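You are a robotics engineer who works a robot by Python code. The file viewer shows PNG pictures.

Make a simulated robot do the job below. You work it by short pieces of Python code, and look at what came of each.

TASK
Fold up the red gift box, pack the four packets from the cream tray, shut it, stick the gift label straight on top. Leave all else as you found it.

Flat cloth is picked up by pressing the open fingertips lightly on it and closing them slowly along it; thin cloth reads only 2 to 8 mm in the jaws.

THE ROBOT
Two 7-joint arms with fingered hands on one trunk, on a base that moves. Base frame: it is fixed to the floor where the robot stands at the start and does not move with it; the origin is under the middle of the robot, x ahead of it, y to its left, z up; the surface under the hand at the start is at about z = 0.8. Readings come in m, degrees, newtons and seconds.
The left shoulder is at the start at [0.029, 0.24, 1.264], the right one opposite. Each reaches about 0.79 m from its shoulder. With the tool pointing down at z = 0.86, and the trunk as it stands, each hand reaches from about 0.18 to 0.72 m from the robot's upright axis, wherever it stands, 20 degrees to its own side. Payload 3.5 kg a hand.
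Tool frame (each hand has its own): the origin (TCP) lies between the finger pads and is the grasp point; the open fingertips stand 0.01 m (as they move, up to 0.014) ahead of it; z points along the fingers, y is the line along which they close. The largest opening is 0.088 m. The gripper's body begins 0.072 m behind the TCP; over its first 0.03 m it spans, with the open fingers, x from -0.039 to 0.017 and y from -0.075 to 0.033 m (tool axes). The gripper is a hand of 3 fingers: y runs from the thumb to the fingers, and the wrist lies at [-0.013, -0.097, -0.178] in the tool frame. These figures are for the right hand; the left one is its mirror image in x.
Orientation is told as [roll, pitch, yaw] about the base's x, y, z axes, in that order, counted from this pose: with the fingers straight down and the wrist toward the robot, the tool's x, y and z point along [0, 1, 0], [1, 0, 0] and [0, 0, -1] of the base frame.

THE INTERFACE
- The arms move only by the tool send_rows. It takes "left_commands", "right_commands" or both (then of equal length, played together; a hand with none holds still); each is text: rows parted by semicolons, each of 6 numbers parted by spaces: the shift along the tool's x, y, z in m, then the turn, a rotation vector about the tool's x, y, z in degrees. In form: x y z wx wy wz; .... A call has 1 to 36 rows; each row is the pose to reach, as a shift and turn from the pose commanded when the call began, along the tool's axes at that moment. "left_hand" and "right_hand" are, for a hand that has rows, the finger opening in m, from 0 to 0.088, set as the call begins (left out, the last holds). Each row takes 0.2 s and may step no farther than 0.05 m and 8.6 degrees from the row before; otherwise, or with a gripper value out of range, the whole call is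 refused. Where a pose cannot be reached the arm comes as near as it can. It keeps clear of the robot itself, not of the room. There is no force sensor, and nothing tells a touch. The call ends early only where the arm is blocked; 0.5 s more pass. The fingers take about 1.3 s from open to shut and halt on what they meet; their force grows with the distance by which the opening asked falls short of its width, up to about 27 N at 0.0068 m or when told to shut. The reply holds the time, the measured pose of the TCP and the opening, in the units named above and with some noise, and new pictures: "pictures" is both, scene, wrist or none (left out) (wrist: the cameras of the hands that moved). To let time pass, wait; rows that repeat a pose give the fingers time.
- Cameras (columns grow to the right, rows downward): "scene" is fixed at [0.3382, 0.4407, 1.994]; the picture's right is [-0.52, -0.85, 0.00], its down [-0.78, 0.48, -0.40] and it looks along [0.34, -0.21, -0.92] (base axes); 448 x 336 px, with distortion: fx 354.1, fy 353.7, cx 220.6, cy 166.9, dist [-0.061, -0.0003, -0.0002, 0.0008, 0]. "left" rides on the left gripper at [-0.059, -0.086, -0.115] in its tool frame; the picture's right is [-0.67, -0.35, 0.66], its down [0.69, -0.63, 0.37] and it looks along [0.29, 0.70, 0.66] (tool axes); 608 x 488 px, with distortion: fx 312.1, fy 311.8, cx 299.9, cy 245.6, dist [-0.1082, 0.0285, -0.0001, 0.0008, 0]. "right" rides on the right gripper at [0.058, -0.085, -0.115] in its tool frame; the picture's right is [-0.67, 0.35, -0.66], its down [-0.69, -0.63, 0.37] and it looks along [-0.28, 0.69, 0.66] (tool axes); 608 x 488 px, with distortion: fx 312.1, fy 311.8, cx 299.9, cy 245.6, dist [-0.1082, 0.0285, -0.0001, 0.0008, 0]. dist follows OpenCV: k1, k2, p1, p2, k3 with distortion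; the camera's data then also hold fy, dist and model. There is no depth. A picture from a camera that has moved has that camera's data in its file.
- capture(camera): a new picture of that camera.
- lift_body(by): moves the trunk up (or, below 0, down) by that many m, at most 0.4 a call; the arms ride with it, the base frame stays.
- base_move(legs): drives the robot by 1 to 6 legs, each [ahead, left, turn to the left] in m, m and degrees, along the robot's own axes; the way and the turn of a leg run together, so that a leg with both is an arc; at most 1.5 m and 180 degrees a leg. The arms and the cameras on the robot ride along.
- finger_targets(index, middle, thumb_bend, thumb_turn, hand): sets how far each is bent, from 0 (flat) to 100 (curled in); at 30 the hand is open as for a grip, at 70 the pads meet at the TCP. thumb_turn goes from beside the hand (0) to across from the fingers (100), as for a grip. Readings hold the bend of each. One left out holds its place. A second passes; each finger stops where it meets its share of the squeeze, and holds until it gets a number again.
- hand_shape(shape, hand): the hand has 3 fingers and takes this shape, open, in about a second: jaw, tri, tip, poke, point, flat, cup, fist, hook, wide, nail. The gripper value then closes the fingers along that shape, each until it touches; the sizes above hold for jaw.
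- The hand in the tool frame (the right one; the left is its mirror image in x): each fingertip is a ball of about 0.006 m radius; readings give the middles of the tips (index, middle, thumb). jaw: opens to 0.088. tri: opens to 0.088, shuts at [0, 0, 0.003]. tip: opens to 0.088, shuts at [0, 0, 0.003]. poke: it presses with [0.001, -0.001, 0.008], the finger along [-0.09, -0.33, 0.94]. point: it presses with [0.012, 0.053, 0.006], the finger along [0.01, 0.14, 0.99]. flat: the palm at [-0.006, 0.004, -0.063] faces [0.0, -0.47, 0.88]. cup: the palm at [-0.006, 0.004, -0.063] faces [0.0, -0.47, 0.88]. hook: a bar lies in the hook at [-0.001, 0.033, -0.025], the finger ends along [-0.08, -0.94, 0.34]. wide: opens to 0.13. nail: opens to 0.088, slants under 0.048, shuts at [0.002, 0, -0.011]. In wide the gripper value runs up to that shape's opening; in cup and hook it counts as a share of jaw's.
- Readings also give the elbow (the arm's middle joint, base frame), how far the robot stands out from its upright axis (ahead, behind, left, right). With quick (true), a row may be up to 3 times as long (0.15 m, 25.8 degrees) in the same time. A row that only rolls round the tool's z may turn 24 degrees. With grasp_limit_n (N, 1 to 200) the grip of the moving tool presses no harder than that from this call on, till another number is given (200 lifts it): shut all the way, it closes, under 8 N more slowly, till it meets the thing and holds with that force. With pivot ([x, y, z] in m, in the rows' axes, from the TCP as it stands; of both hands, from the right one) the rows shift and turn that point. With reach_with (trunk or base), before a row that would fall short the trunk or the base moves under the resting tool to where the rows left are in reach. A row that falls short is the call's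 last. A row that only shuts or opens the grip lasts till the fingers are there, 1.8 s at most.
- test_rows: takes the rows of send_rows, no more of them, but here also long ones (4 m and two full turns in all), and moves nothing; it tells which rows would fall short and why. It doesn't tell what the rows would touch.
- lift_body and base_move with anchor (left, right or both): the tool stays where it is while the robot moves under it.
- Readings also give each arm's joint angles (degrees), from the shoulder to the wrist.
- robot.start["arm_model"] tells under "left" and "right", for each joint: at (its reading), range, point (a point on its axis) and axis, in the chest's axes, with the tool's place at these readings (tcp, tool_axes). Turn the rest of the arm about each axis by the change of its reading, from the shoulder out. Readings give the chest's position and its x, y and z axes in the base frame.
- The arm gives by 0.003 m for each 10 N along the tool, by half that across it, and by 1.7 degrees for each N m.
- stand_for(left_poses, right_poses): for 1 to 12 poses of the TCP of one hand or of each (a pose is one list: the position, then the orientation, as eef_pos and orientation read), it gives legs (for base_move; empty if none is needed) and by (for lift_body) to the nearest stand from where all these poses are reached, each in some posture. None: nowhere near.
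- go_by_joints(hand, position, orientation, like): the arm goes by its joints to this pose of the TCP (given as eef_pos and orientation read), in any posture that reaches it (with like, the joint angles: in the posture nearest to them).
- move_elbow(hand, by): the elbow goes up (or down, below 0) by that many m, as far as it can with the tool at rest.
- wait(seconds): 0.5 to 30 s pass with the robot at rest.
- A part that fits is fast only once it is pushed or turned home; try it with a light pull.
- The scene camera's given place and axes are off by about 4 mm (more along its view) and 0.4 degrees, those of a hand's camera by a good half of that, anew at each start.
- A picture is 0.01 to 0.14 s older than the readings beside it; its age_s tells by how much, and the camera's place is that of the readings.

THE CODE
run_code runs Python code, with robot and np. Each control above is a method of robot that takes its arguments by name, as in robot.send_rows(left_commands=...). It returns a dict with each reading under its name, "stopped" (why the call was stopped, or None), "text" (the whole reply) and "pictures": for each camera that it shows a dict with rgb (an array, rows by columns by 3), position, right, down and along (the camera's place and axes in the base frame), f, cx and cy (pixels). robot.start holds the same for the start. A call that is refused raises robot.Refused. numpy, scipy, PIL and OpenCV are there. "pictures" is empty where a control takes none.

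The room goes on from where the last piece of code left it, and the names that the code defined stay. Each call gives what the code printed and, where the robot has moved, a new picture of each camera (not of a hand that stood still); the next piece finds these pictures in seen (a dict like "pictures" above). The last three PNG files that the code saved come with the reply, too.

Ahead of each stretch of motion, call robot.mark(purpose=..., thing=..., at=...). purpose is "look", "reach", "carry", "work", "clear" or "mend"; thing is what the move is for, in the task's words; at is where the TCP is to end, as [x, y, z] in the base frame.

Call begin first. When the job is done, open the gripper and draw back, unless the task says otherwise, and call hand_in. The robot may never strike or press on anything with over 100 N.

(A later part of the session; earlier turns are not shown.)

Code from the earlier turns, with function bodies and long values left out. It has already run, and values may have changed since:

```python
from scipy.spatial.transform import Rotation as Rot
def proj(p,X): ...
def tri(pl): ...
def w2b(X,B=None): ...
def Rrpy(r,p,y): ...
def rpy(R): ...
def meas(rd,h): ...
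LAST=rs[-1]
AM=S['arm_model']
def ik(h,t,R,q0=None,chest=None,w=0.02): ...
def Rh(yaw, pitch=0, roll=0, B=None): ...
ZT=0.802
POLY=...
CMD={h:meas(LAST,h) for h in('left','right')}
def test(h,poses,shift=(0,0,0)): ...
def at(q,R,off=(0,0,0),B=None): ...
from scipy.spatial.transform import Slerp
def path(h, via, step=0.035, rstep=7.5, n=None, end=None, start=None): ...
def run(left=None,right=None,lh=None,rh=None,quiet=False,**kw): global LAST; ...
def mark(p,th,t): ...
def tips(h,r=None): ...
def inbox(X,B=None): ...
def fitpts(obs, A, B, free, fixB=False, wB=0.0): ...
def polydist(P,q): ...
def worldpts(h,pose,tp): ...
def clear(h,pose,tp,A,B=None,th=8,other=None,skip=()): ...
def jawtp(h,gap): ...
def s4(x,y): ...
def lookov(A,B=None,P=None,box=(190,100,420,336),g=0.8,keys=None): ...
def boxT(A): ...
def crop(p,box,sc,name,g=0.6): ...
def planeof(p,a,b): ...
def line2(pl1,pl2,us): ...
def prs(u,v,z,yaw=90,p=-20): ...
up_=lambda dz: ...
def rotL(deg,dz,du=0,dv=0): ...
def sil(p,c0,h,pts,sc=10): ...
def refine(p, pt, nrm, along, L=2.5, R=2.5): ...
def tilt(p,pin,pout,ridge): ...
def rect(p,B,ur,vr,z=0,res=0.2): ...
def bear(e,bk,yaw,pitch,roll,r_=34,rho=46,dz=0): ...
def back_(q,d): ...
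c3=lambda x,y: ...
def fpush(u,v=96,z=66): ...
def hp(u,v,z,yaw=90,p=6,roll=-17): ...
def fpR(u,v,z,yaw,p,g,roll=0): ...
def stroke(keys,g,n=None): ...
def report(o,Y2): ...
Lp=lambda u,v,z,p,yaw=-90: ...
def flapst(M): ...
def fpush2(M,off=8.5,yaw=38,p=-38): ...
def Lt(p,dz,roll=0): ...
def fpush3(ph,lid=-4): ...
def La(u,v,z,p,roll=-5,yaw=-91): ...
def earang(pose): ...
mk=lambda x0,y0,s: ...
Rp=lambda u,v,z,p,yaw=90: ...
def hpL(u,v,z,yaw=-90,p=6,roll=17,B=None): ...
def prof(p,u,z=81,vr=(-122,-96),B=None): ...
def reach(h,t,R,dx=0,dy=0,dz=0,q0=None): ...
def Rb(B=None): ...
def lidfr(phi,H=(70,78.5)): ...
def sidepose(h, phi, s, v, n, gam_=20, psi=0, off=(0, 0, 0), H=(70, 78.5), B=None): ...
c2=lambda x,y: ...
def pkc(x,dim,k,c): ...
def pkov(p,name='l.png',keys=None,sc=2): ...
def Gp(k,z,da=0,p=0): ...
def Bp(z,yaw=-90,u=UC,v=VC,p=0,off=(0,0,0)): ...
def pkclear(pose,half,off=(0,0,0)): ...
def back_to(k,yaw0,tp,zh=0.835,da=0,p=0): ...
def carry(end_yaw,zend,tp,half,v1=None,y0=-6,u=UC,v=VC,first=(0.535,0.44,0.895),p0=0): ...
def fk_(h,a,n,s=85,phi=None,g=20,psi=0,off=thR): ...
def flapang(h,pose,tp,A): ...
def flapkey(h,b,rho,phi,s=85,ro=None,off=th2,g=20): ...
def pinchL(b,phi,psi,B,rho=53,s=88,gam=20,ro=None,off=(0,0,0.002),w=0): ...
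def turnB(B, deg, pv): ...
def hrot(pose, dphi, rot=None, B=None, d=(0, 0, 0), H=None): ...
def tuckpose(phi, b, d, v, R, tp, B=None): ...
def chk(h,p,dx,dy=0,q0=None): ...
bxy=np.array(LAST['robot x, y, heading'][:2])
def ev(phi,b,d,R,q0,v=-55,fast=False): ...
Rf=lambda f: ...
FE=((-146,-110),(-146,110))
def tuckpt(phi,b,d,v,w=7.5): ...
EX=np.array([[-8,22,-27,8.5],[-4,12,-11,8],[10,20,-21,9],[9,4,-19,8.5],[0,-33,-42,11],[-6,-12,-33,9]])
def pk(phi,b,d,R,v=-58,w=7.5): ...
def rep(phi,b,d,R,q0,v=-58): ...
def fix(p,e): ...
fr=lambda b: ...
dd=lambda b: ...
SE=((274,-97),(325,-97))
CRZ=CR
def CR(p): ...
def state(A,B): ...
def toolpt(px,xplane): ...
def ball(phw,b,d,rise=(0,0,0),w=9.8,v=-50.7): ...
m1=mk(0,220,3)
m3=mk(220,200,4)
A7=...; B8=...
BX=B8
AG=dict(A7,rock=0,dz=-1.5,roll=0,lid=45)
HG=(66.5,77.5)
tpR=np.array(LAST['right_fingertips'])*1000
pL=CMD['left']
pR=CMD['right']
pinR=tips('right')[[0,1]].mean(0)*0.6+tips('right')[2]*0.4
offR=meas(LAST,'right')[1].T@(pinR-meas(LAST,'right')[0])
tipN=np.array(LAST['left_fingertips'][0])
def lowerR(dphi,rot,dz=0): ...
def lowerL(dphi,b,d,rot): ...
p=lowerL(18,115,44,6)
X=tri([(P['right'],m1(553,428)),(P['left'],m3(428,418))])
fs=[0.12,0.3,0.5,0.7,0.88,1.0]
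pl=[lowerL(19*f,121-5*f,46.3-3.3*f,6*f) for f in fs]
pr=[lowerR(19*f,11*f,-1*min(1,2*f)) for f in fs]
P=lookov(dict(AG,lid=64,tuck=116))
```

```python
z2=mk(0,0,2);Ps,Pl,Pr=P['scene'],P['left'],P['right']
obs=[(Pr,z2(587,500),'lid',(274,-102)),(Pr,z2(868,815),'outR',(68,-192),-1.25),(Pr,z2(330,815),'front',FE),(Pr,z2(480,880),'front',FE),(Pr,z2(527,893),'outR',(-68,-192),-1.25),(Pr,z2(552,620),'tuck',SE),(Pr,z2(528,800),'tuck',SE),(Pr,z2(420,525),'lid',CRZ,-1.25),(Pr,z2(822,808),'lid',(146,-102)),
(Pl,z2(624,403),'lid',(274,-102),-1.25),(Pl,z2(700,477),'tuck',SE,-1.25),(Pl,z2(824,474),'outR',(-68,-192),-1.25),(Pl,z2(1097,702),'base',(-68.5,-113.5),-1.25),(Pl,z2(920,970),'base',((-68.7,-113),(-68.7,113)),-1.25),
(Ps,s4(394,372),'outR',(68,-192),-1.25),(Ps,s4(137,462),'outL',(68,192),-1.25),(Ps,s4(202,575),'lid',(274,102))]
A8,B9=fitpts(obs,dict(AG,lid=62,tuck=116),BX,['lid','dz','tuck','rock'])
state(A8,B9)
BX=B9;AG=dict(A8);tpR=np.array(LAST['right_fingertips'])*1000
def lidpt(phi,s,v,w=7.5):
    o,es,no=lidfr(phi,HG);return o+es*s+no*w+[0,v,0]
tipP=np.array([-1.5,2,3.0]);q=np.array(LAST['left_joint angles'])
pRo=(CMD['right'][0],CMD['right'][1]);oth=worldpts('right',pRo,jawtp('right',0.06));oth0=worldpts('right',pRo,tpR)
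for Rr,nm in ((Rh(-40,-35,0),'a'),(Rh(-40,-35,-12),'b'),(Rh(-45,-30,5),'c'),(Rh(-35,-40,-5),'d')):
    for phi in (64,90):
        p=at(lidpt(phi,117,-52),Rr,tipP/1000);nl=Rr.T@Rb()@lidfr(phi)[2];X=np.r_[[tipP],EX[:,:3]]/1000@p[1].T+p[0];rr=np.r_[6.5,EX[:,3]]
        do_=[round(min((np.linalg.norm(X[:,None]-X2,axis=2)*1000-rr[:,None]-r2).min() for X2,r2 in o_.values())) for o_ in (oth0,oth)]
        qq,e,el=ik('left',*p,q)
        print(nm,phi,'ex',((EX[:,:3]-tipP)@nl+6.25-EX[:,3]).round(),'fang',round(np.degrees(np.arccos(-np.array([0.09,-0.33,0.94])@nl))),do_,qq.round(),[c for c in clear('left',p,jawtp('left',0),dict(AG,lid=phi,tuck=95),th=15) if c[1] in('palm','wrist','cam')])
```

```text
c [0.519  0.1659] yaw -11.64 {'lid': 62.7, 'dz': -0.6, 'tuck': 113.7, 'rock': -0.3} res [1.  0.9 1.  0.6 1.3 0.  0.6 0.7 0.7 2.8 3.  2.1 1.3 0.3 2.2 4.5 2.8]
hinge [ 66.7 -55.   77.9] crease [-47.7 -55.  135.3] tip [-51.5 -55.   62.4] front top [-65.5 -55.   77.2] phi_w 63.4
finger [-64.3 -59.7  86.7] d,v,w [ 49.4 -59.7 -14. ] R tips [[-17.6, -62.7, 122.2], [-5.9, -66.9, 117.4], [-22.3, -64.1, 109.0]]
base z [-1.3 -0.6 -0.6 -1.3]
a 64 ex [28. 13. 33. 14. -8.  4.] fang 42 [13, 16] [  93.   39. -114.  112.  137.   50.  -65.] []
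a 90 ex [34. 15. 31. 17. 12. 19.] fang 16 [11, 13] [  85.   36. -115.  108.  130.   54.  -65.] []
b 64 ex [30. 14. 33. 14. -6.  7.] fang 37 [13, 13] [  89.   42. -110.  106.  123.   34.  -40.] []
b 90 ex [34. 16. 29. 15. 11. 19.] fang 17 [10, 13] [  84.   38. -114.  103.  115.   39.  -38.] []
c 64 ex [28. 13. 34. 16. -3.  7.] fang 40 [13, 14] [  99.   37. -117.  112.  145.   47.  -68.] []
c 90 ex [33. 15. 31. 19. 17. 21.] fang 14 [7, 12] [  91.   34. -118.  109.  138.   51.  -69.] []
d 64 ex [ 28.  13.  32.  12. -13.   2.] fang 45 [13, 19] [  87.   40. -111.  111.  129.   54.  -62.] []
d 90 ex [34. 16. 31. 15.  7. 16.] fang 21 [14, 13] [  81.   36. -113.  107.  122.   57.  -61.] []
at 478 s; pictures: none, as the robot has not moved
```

```python
Rp=Rh(-42,-36,2);sl3=Slerp([0,1],Rot.from_matrix([CMD['left'][1],Rp]));Rg=lambda f:sl3(f).as_matrix()
t0=inbox(CMD['left'][0]+CMD['left'][1]@tipP/1000);print(t0)
o_=tipP/1000
via=[at(t0+[-6,0,2],Rg(0),o_),at(t0+[-15,1,12],Rg(0.1),o_),at((-80,-57,122),Rg(0.45),o_),at((-68,-55,146),Rg(0.8),o_),at((-47,-53,152),Rg(1),o_),at(lidpt(64,120,-52,w=8.5),Rp,o_)]
pa=via[:1]+path('left',via[1:],step=0.022,end=0.005,start=via[0])
A=dict(AG,tuck=103,lid=63.5)
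for p in pa:
    X=np.r_[[tipP],EX[:,:3]]/1000@p[1].T+p[0]+Rb()@[0.004,0,-0.002];qq=w2b(X)-[0,0,ZT];rr=np.r_[6.5,EX[:,3]];out=[]
    for pn in('tuck','lid','front'):
        Ti=np.linalg.inv(boxT(A)[pn]);l=(qq@Ti[:3,:3].T+Ti[:3,3])*1000;dd_=polydist(POLY[pn],l)-rr;out.append((pn,int(dd_.argmin()),round(dd_.min(),1)))
    print(inbox(p[0]+p[1]@o_),out,round(min((np.linalg.norm(X[:,None]-X2,axis=2)*1000-rr[:,None]-r2).min() for X2,r2 in oth0.values())))
print(test('left',pa))
```

```text
[-63.7 -59.2  89.3]
[-69.7 -59.2  91.3] [('tuck', 0, np.float64(-2.1)), ('lid', 3, np.float64(13.1)), ('front', 0, np.float64(4.4))] 31
[-79.3 -57.7 107.3] [('tuck', 0, np.float64(10.7)), ('lid', 3, np.float64(18.0)), ('front', 0, np.float64(21.6))] 38
[-80.  -57.  122.8] [('tuck', 0, np.float64(14.9)), ('lid', 3, np.float64(22.1)), ('front', 0, np.float64(36.8))] 41
[-72.8 -55.8 141. ] [('tuck', 0, np.float64(12.0)), ('lid', 0, np.float64(13.5)), ('front', 0, np.float64(54.0))] 41
[-57.2 -53.9 150.4] [('tuck', 0, np.float64(7.0)), ('lid', 0, np.float64(6.8)), ('front', 0, np.float64(64.7))] 32
[-44.5 -52.7 150.7] [('tuck', 0, np.float64(9.5)), ('lid', 0, np.float64(7.9)), ('front', 0, np.float64(68.3))] 23
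[-40.  -52.3 143.1] [('tuck', 0, np.float64(7.6)), ('lid', 0, np.float64(3.0)), ('front', 0, np.float64(63.1))] 16
[-37.6 -52.  137.7] [('tuck', 0, np.float64(8.4)), ('lid', 0, np.float64(-0.7)), ('front', 0, np.float64(59.5))] 12
['every row is in reach']
at 478 s; pictures: scene
```

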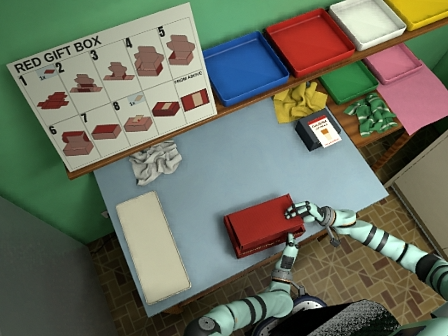

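```python
via=[at(t0+[-6,0,2],Rg(0),o_),at(t0+[-15,1,12],Rg(0.1),o_),at((-80,-57,122),Rg(0.45),o_),at((-68,-55,148),Rg(0.8),o_),at((-47,-53,154),Rg(1),o_),at(lidpt(64,119,-52,w=8.5),Rp,o_)]
pa=via[:1]+path('left',via[1:],step=0.022,end=0.005,start=via[0])
mark('reach','top of the lid',pa[-1][0])
r=run(left=pa)
print(inbox(tips('left')),inbox(tips('right')))
P=lookov(dict(AG,tuck=103))
```

```text
{"left joints allow a turn about the tool's z of": [40.0, -250.0]}
left pos [0.4746 0.1253 0.9409] box [-35.3 -48.7 138.9] rpy [1.8, -36.0, -53.7] err mm [ 3.  -0.7  0.3] deg [-0.1  0.1 -0.2] gap 0.0 bend [71.0, 93.0, 100.0, 100.0]
   tips [[-2.4, 1.1, 3.0], [8.2, -3.1, -39.0], [-5.5, -3.4, -33.7]] q [90.6, 40.0, -111.2, 112.3, 136.5, 49.5, -68.4]
[[-34.8 -52.2 137.1]
 [-49.6 -26.4 168.8]
 [-56.3 -38.6 164. ]] [[-17.5 -62.5 122.2]
 [ -5.8 -66.7 117.4]
 [-21.9 -64.6 108.2]]
at 480 s; pictures: scene, left, s.png, l.png, r.png
```

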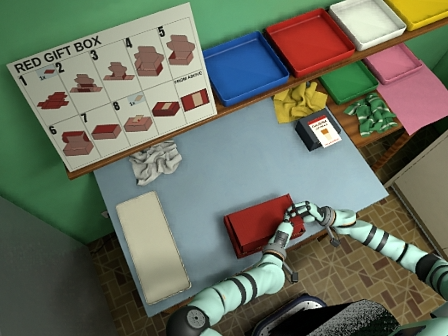

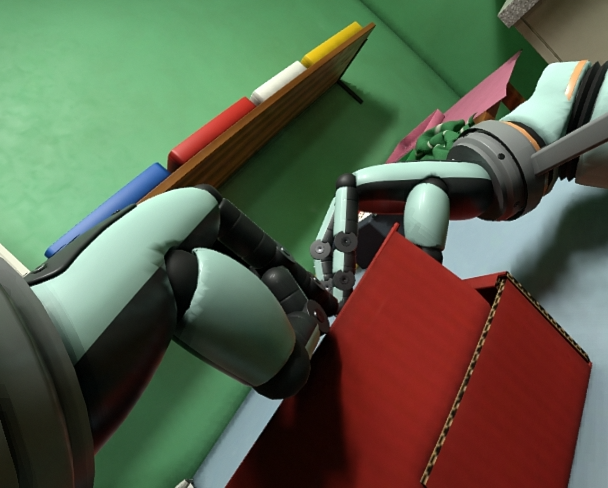

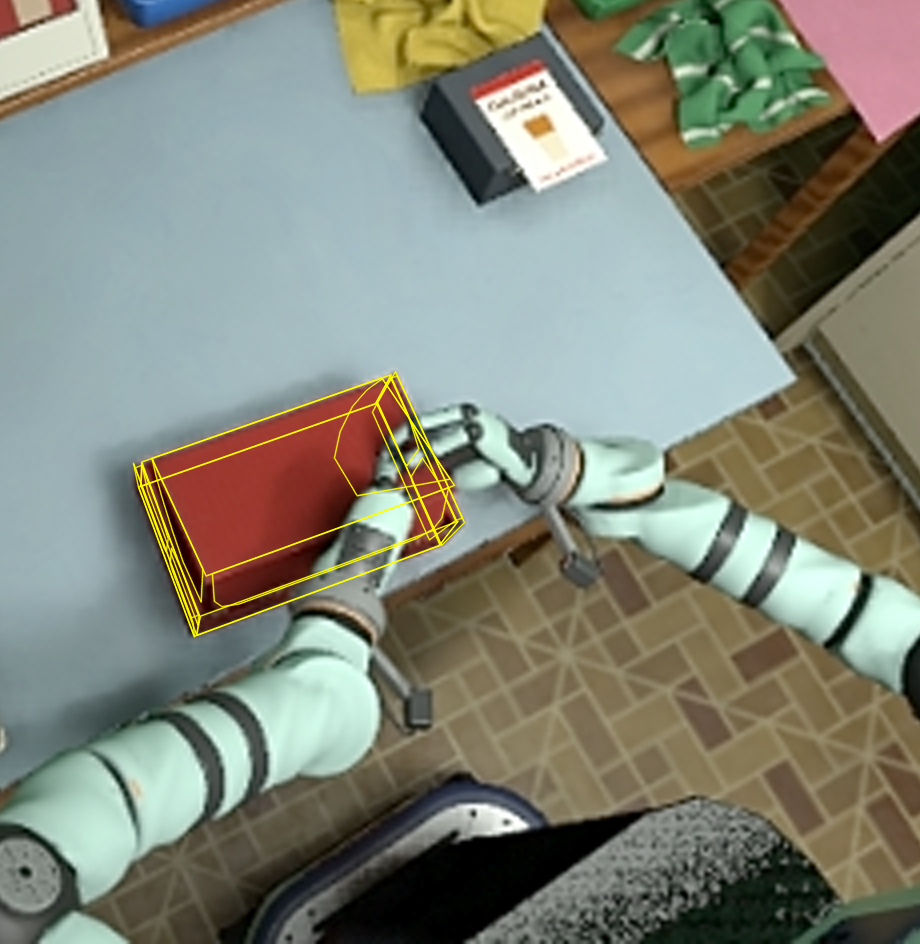

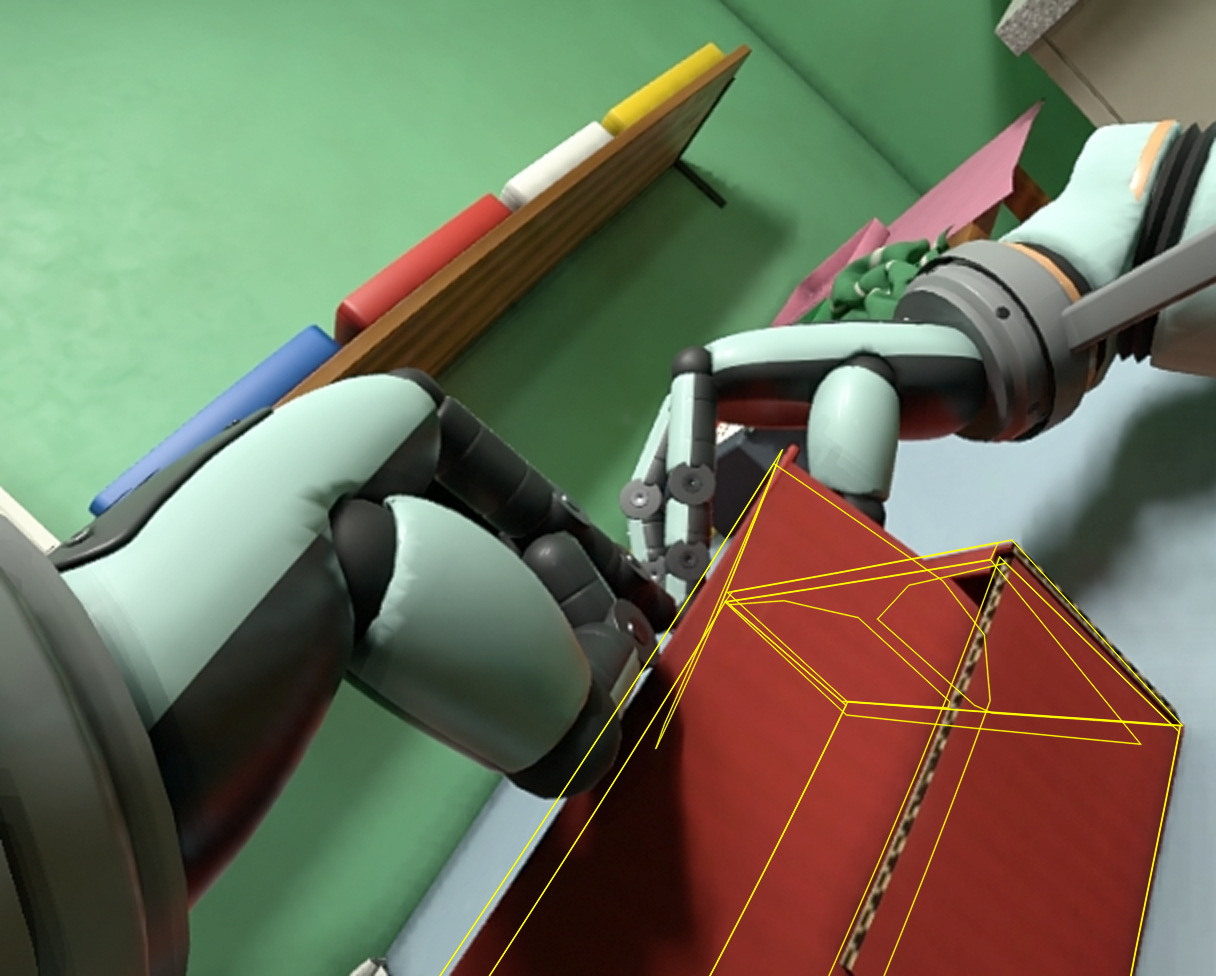

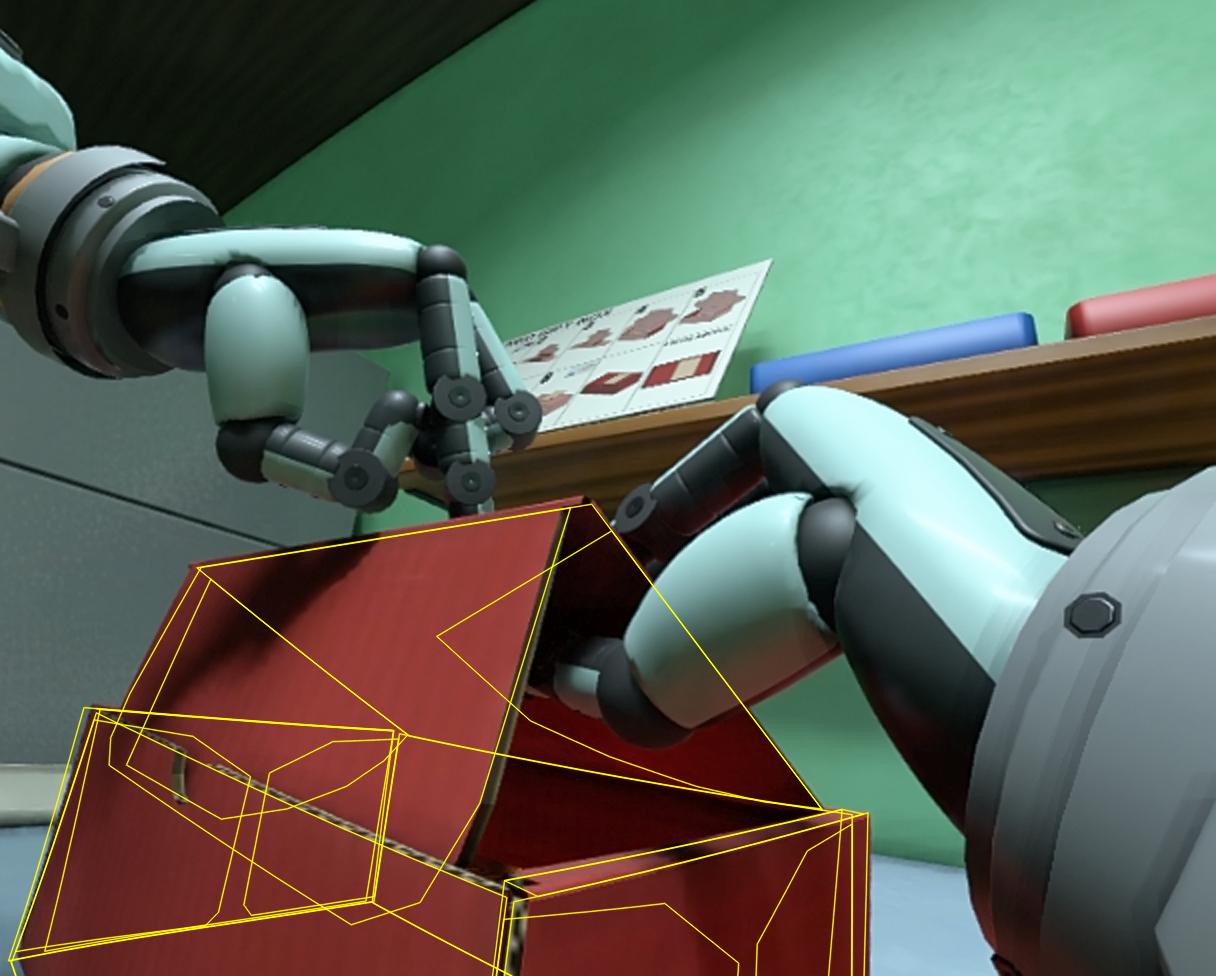

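```python
pR=CMD['right'];pL=CMD['left'];_,es_,no_=lidfr(63.5)
outs=[(0,0,0),(0,0,0),(-4,0.5,0),(-12,2,0),(-22,4,0.5),(-33,6,1.5),(-45,8,2),(-60,10,2),(-80,12,2)]
pr=[(pR[0]+Rb()@(np.array([0,dv,0])+es_*ds+no_*dn)/1000,pR[1]) for dv,ds,dn in outs]
pl=[(pL[0]-Rb()@no_*k/1000,pL[1]) for k in (1.5,2.5,2.5)]
tpo=jawtp('right',0.054)
for p in pr[1:]:
    X=np.array([tpo[2],[-3,-44,-42]])/1000@p[1].T+p[0]
    print(inbox(X).tolist(),clear('right',p,tpo,dict(AG,tuck=103),th=9,skip=('flapR',)))
print(test('right',pr))
```

```text
[[-29.8, -67.8, 93.6], [-40.2, -111.8, 92.3]] []
[[-30.3, -71.8, 93.8], [-40.7, -115.8, 92.5]] []
[[-31.6, -79.8, 94.5], [-42.0, -123.8, 93.2]] []
[[-33.2, -89.8, 95.8], [-43.6, -133.8, 94.6]] []
[[-34.5, -100.8, 97.6], [-44.9, -144.8, 96.3]] []
[[-36.1, -112.8, 98.9], [-46.5, -156.8, 97.7]] []
[[-37.9, -127.8, 99.8], [-48.3, -171.8, 98.6]] []
[[-39.7, -147.8, 100.7], [-50.1, -191.8, 99.5]] []
['every row is in reach']
at 480 s; pictures: scene
```

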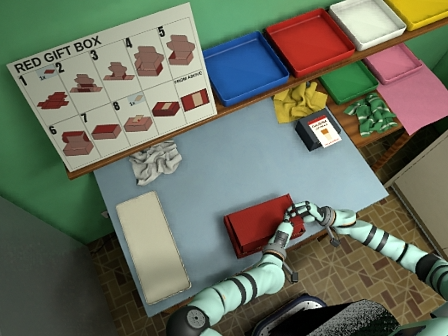

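```python
mark('clear','right flap of the lid',pr[-1][0])
r=run(left=pl,right=pr,rh=0.054)
print(inbox(tips('left')),inbox(tips('right')))
P=lookov(dict(AG,tuck=102,flapR=90,lid=64))
```

```text
{"left joints allow a turn about the tool's z of": [40.0, -250.0], "right joints allow a turn about the tool's z of": [200.0, -360.0]}
left pos [0.4731 0.1249 0.9381] box [-36.7 -49.4 136.1] rpy [1.8, -36.0, -53.7] err mm [ 2.6 -1.3 -0.3] deg [-0.1  0.1 -0.2] gap 0.0 bend [71.0, 93.0, 100.0, 100.0]
   tips [[-2.1, 0.4, 2.9], [8.2, -3.1, -39.0], [-5.5, -3.4, -33.7]] q [90.2, 39.9, -111.3, 112.2, 136.1, 49.8, -68.6]
right pos [0.4708 0.0286 0.9307] box [ -19.5 -144.2  128.7] rpy [68.2, -58.3, -3.3] err mm [ 3.4  2.2 -1.4] deg [ 0.2  0.1 -0.1] gap 0.0535 bend [45.0, 46.0, 46.0, 99.0]
   tips [[4.3, 33.0, 2.5], [-9.2, 33.3, 3.1], [0.3, -33.6, 2.0]] q [7.8, 34.7, -21.1, 92.2, -22.6, 46.6, 66.2]
[[-36.5 -52.3 133.9]
 [-51.  -27.1 166. ]
 [-57.7 -39.3 161.2]] [[  -5.5 -138.2  158.4]
 [   6.1 -141.   151.9]
 [ -36.8 -144.8   99.9]]
at 483 s; pictures: scene, right, s.png, l.png, r.png
```

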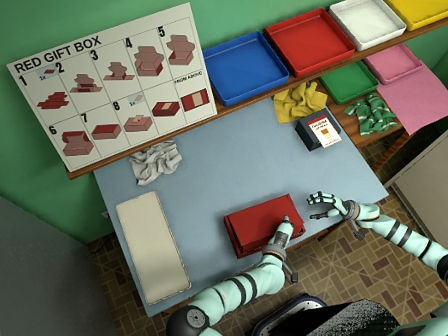

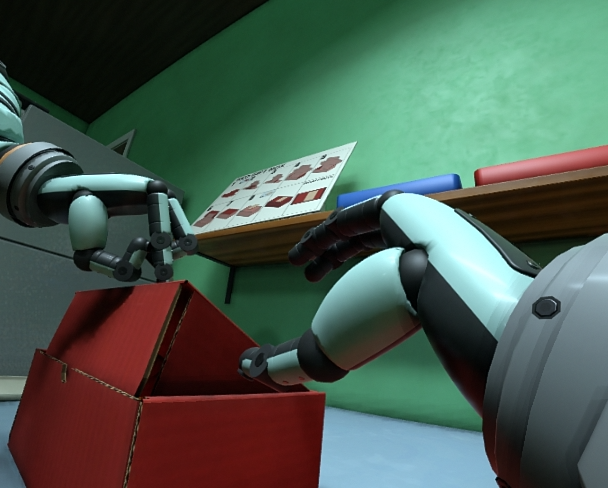

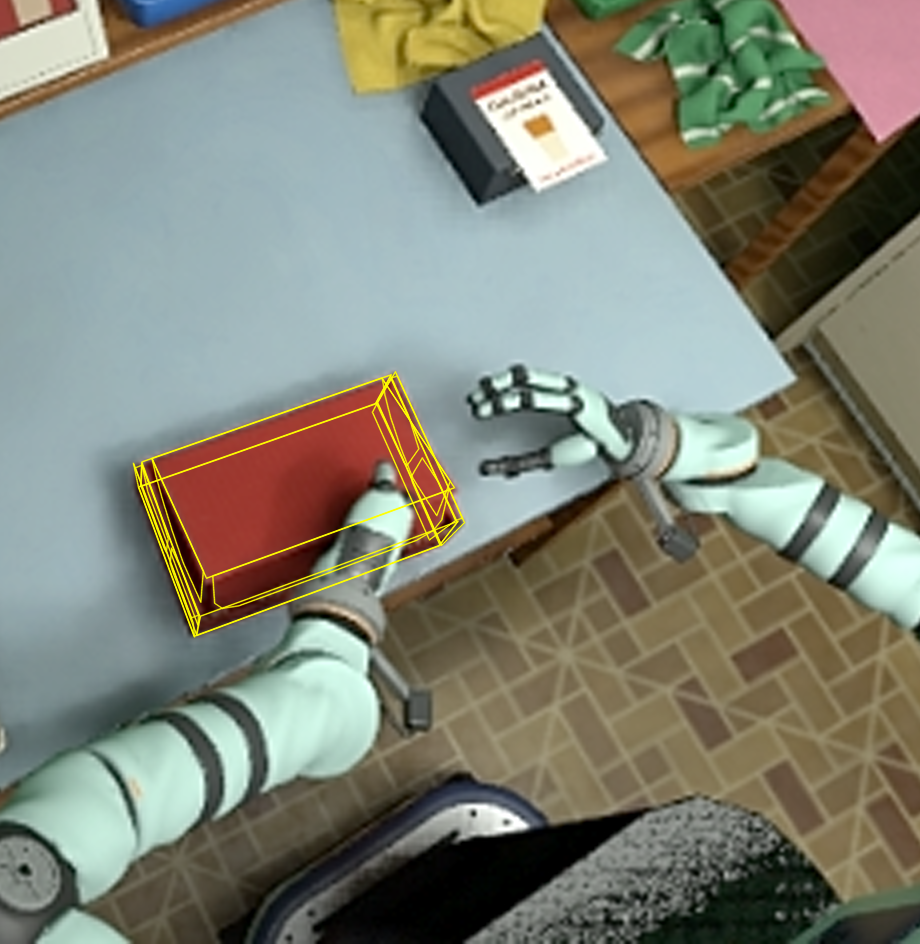

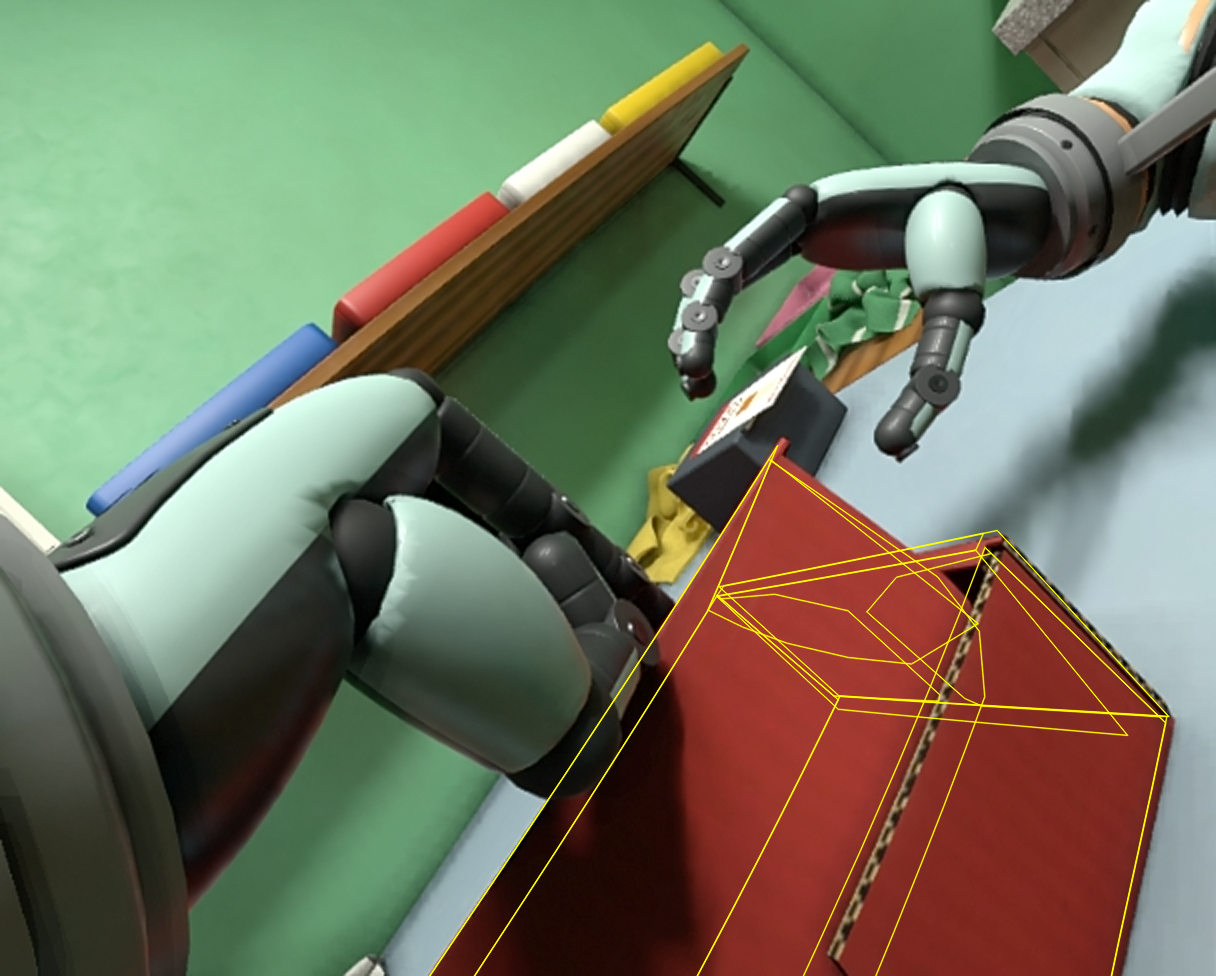

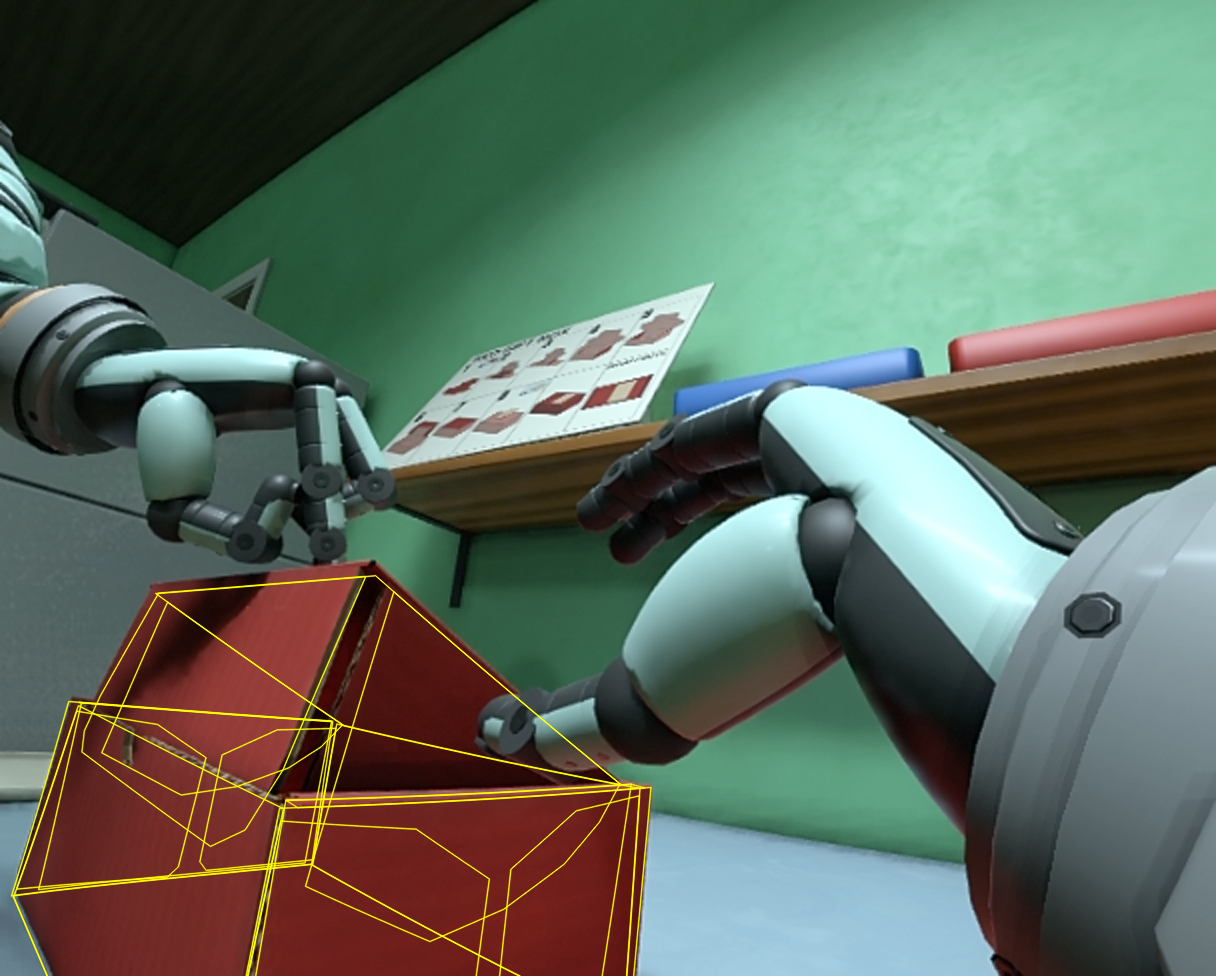

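```python
pL=CMD['left'];tipN=np.array(LAST['left_fingertips'][0]);tp0=pL[0]+pL[1]@tipN
def lidL(dphi):
    t_=hrot((tp0,pL[1]),dphi)[0];return (t_-pL[1]@tipN,pL[1])
ds=[2,6,10.5,15,19,22.5,25,26.8,27.5]
pa=[lidL(d) for d in ds]
print(inbox(tp0),inbox(pa[-1][0]+pL[1]@tipN),test('left',pa))
mark('work','lid of the gift box, shut',pa[-1][0])
r=run(left=pa)
print(inbox(tips('left')))
P=lookov(dict(AG,tuck=88,flapR=98,lid=90))
```

```text
[-39.2 -51.6 134.2] [-53.5 -51.6  79. ] ['every row is in reach']
{"left joints allow a turn about the tool's z of": [140.0, -250.0]}
left pos [0.4574 0.1282 0.8835] box [-52.7 -49.4  81.5] rpy [1.8, -36.0, -53.7] err mm [ 0.8 -0.9  0.4] deg [-0.1  0.1 -0.2] gap 0.0 bend [71.0, 93.0, 100.0, 100.0]
   tips [[-1.5, 0.8, 2.6], [8.2, -3.1, -39.0], [-5.5, -3.4, -33.7]] q [83.0, 36.4, -113.1, 108.2, 127.9, 53.2, -68.2]
[[-52.  -51.9  79.8]
 [-67.  -27.1 111.4]
 [-73.8 -39.2 106.6]]
at 485 s; pictures: scene, left, s.png, l.png, r.png
```

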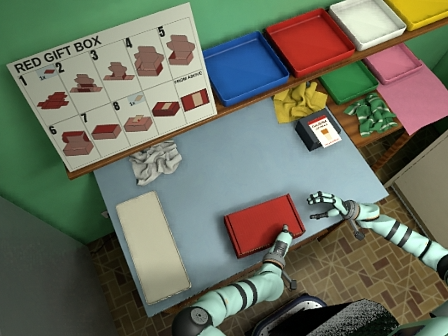

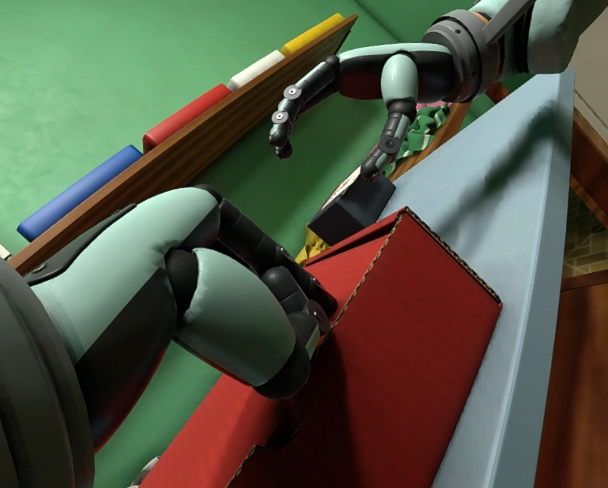

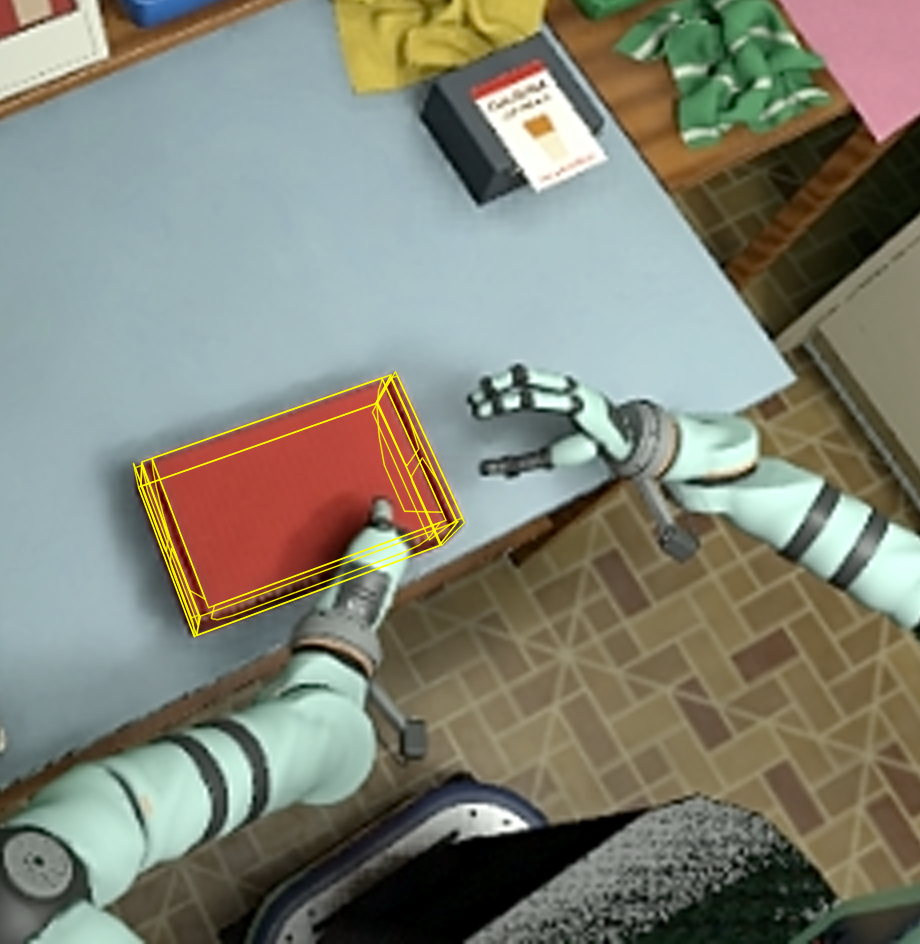

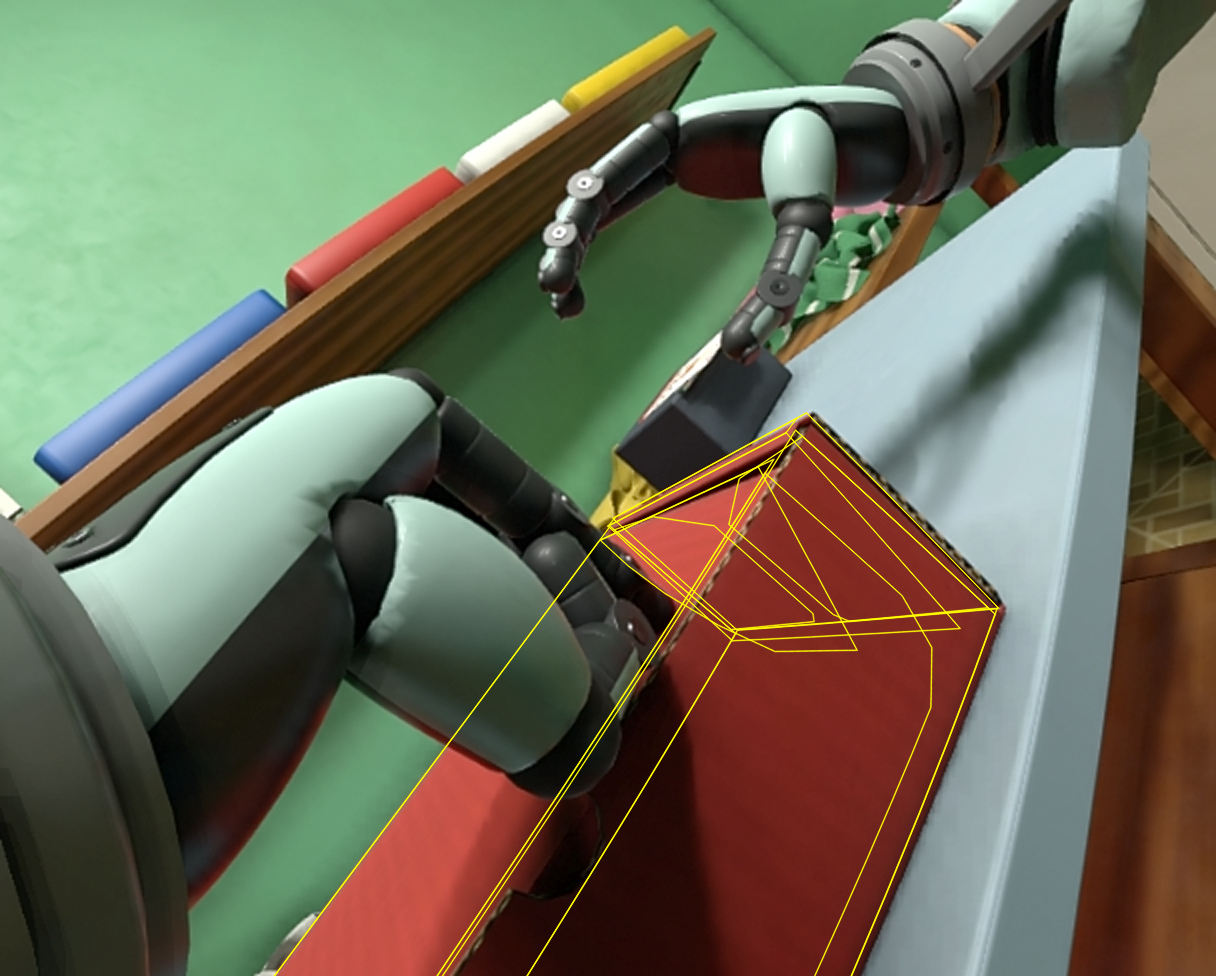

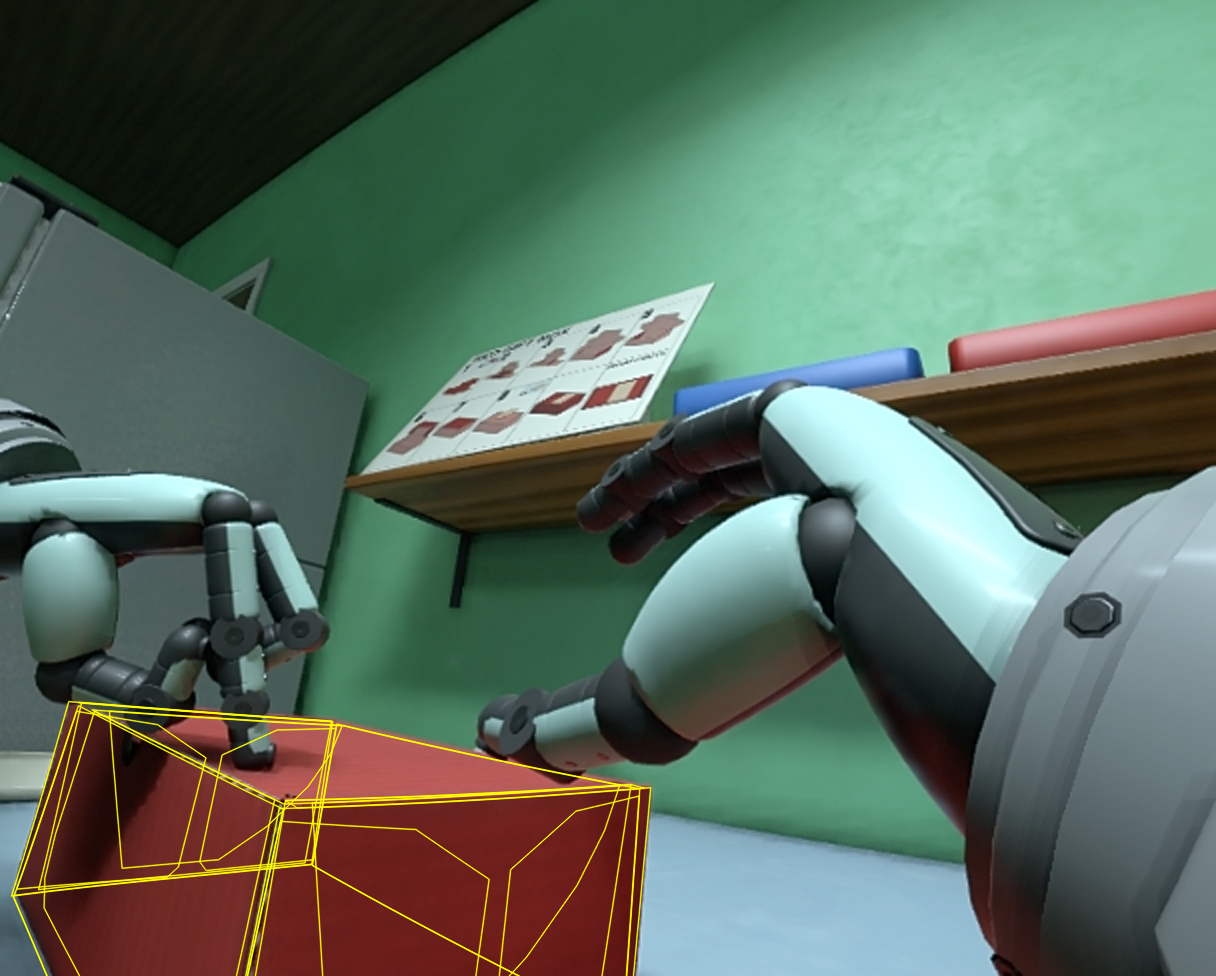

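```python
AG.update(lid=90.5,tuck=88,flapR=98)
LAB=np.array([[0.633,-0.171],[0.625,-0.244],[0.739,-0.256],[0.747,-0.182]])
crop(P['scene'],(285,95,355,160),12,'c1.png',0.9)
qR=np.array(LAST['right_joint angles']);qL=np.array(LAST['left_joint angles'])
def chk2(h,p,q0,gap=0.003):
    q,e,el=ik(h,*p,q0);rg=np.array(AM[h]['range']);W=worldpts(h,p,jawtp(h,gap))
    tor=min((np.hypot(X[:,0]-bxy[0],X[:,1]-bxy[1])*1000-r1).min() for X,r1 in W.values())
    return q.round(),round(e,1),'marg',round(np.minimum(q-rg[:,0],rg[:,1]-q).min()),'tor',round(tor),'elb',el[3].round(2),'W',el[5].round(2),test(h,[p])[0][:120],clear(h,p,jawtp(h,gap),AG,th=12)
for rel in (0,15):
    print('pick',rel,*chk2('right',(np.array([0.643,-0.209,0.875]),Rrpy(0,-64,-6+rel)),qR))
    for pit in (-65,-75): print('lay',rel,pit,*chk2('right',at((-40,-19,100 if pit==-75 else 120),Rh(rel,pit,0)),qR))
pRl=at((-40,-19,100),Rh(0,-75,0));oth=worldpts('right',pRl,jawtp('right',0.015))
for Rr in (Rh(-70,-28,0),Rh(-85,-25,-5),Rh(-85,-20,-15),Rh(-100,-25,0)):
    for u in (45,0):
        p=at((u,-19,86),Rr,tipP/1000);W=worldpts('left',p,jawtp('left',0))
        d=min((np.linalg.norm(X[:,None]-X2,axis=2)*1000-r1[:,None]-r2).min() for X,r1 in W.values() for X2,r2 in oth.values())
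        print(np.round(rpy(Rr)),u,'other',round(d),'ex',((EX[:,:3]-tipP)@Rr[2]+6.25-EX[:,3]).round(),*chk2('left',p,qL)[:-1])
```

```text
pick 0 [ 22.  12.  19.  66. -31.  22.  26.] 0.0 marg 35 tor 490 elb [ 0.17 -0.12  0.92] W [ 0.44 -0.2   0.87] every row is in reach [(-3, 'index', 'label'), (-3, 'middle', 'label'), (-1, 'thumb', 'label'), (10, 'index', 'disp'), (10, 'middle', 'disp'), (11, 'wrist', 'table'), (16, 'thumb', 'disp')]
lay 0 -65 [  2.  -8. -40.  96. -91. -58. 104.] 0.0 marg 15 tor 169 elb [ 0.06 -0.    0.9 ] W [0.28 0.18 0.91] right hand would fall short: row 1 (row 1: the arm would meet the robot's body; short by 0.007 m and 4.0 degrees; the la []
lay 0 -75 [ -6. -23. -23.  83.   8.  51. -65.] 0.0 marg 0 tor 178 elb [0.03 0.07 0.92] W [0.28 0.18 0.85] every row is in reach [(-1, 'thumb', 'front', (-155, -19, -1)), (0, 'thumb', 'lid', (268, -19, -11)), (1, 'thumb', 'tuck', (263, -19, 0))]
pick 15 [ 23.  27.   4.  57. -26.  35.  34.] 0.0 marg 50 tor 543 elb [ 0.18 -0.19  0.95] W [ 0.45 -0.25  0.87] every row is in reach [(-3, 'index', 'label'), (-3, 'middle', 'label'), (-1, 'thumb', 'label'), (8, 'middle', 'disp'), (11, 'index', 'disp'), (11, 'wrist', 'table'), (16, 'thumb', 'disp')]
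lay 15 -65 [  1.   1. -38. 104. -89. -40. 101.] 0.0 marg 24 tor 175 elb [ 0.05 -0.05  0.89] W [0.27 0.13 0.91] every row is in reach []
lay 15 -75 [-10. -23. -16.  91. -20.  36. -24.] 0.0 marg 0 tor 183 elb [0.01 0.07 0.92] W [0.28 0.13 0.85] every row is in reach [(-1, 'thumb', 'front', (-155, -26, 0)), (0, 'thumb', 'lid', (268, -23, -11)), (1, 'thumb', 'tuck', (263, -24, 1))]
[  0. -28. -82.] 45 other 55 ex [34. 15. 30. 18. 19. 22.] [ 71.  32. -80.  63. 163. -37. -78.] 0.0 marg 1 tor 456 elb [0.35 0.49 1.1 ] W [0.55 0.31 1.  ] every row is in reach
[  0. -28. -82.] 0 other 17 ex [34. 15. 30. 18. 19. 22.] [ 69.  39. -82.  79. 157. -27. -77.] 0.0 marg 7 tor 415 elb [0.34 0.53 1.11] W [0.5  0.32 1.  ] every row is in reach
[ -5. -25. -97.] 45 other 62 ex [34. 15. 29. 18. 21. 24.] [ 74.  14. -67.  27. 164. -81. -70.] 0.2 marg 0 tor 506 elb [0.35 0.4  1.1 ] W [0.61 0.3  1.01] every row is in reach
[ -5. -25. -97.] 0 other 17 ex [34. 15. 29. 18. 21. 24.] [ 72.  29. -77.  58. 164. -62. -70.] 0.1 marg 0 tor 465 elb [0.35 0.47 1.1 ] W [0.56 0.31 1.01] every row is in reach
[-15. -20. -97.] 45 other 65 ex [33. 15. 25. 16. 24. 26.] [ 79.   6. -65.  11. 164. -95. -60.] 15.7 marg 0 tor 527 elb [0.35 0.35 1.11] W [0.62 0.29 1.02] left hand would fall short: row 1 (row 1: the arm is stretched; short by 0.01 m and 5.0 degrees; the last pose is in rea
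[-15. -20. -97.] 0 other 21 ex [33. 15. 25. 16. 24. 26.] [ 74.  20. -73.  41. 164. -82. -57.] 0.1 marg 0 tor 486 elb [0.35 0.43 1.1 ] W [0.59 0.29 1.01] every row is in reach
[   0.  -25. -112.] 45 other 58 ex [33. 15. 30. 19. 21. 24.] [ 78.   6. -61.  11. 164. -98. -77.] 13.8 marg 0 tor 534 elb [0.35 0.35 1.11] W [0.62 0.29 1.02] left hand would fall short: row 1 (row 1: the arm is stretched; short by 0.009 m and 5.0 degrees; the last pose is in re
[   0.  -25. -112.] 0 other 14 ex [33. 15. 30. 19. 21. 24.] [ 72.  21. -70.  43. 164. -84. -73.] 0.1 marg 0 tor 490 elb [0.35 0.43 1.09] W [0.59 0.3  1.01] every row is in reach
at 485 s; pictures: scene, c1.png
```

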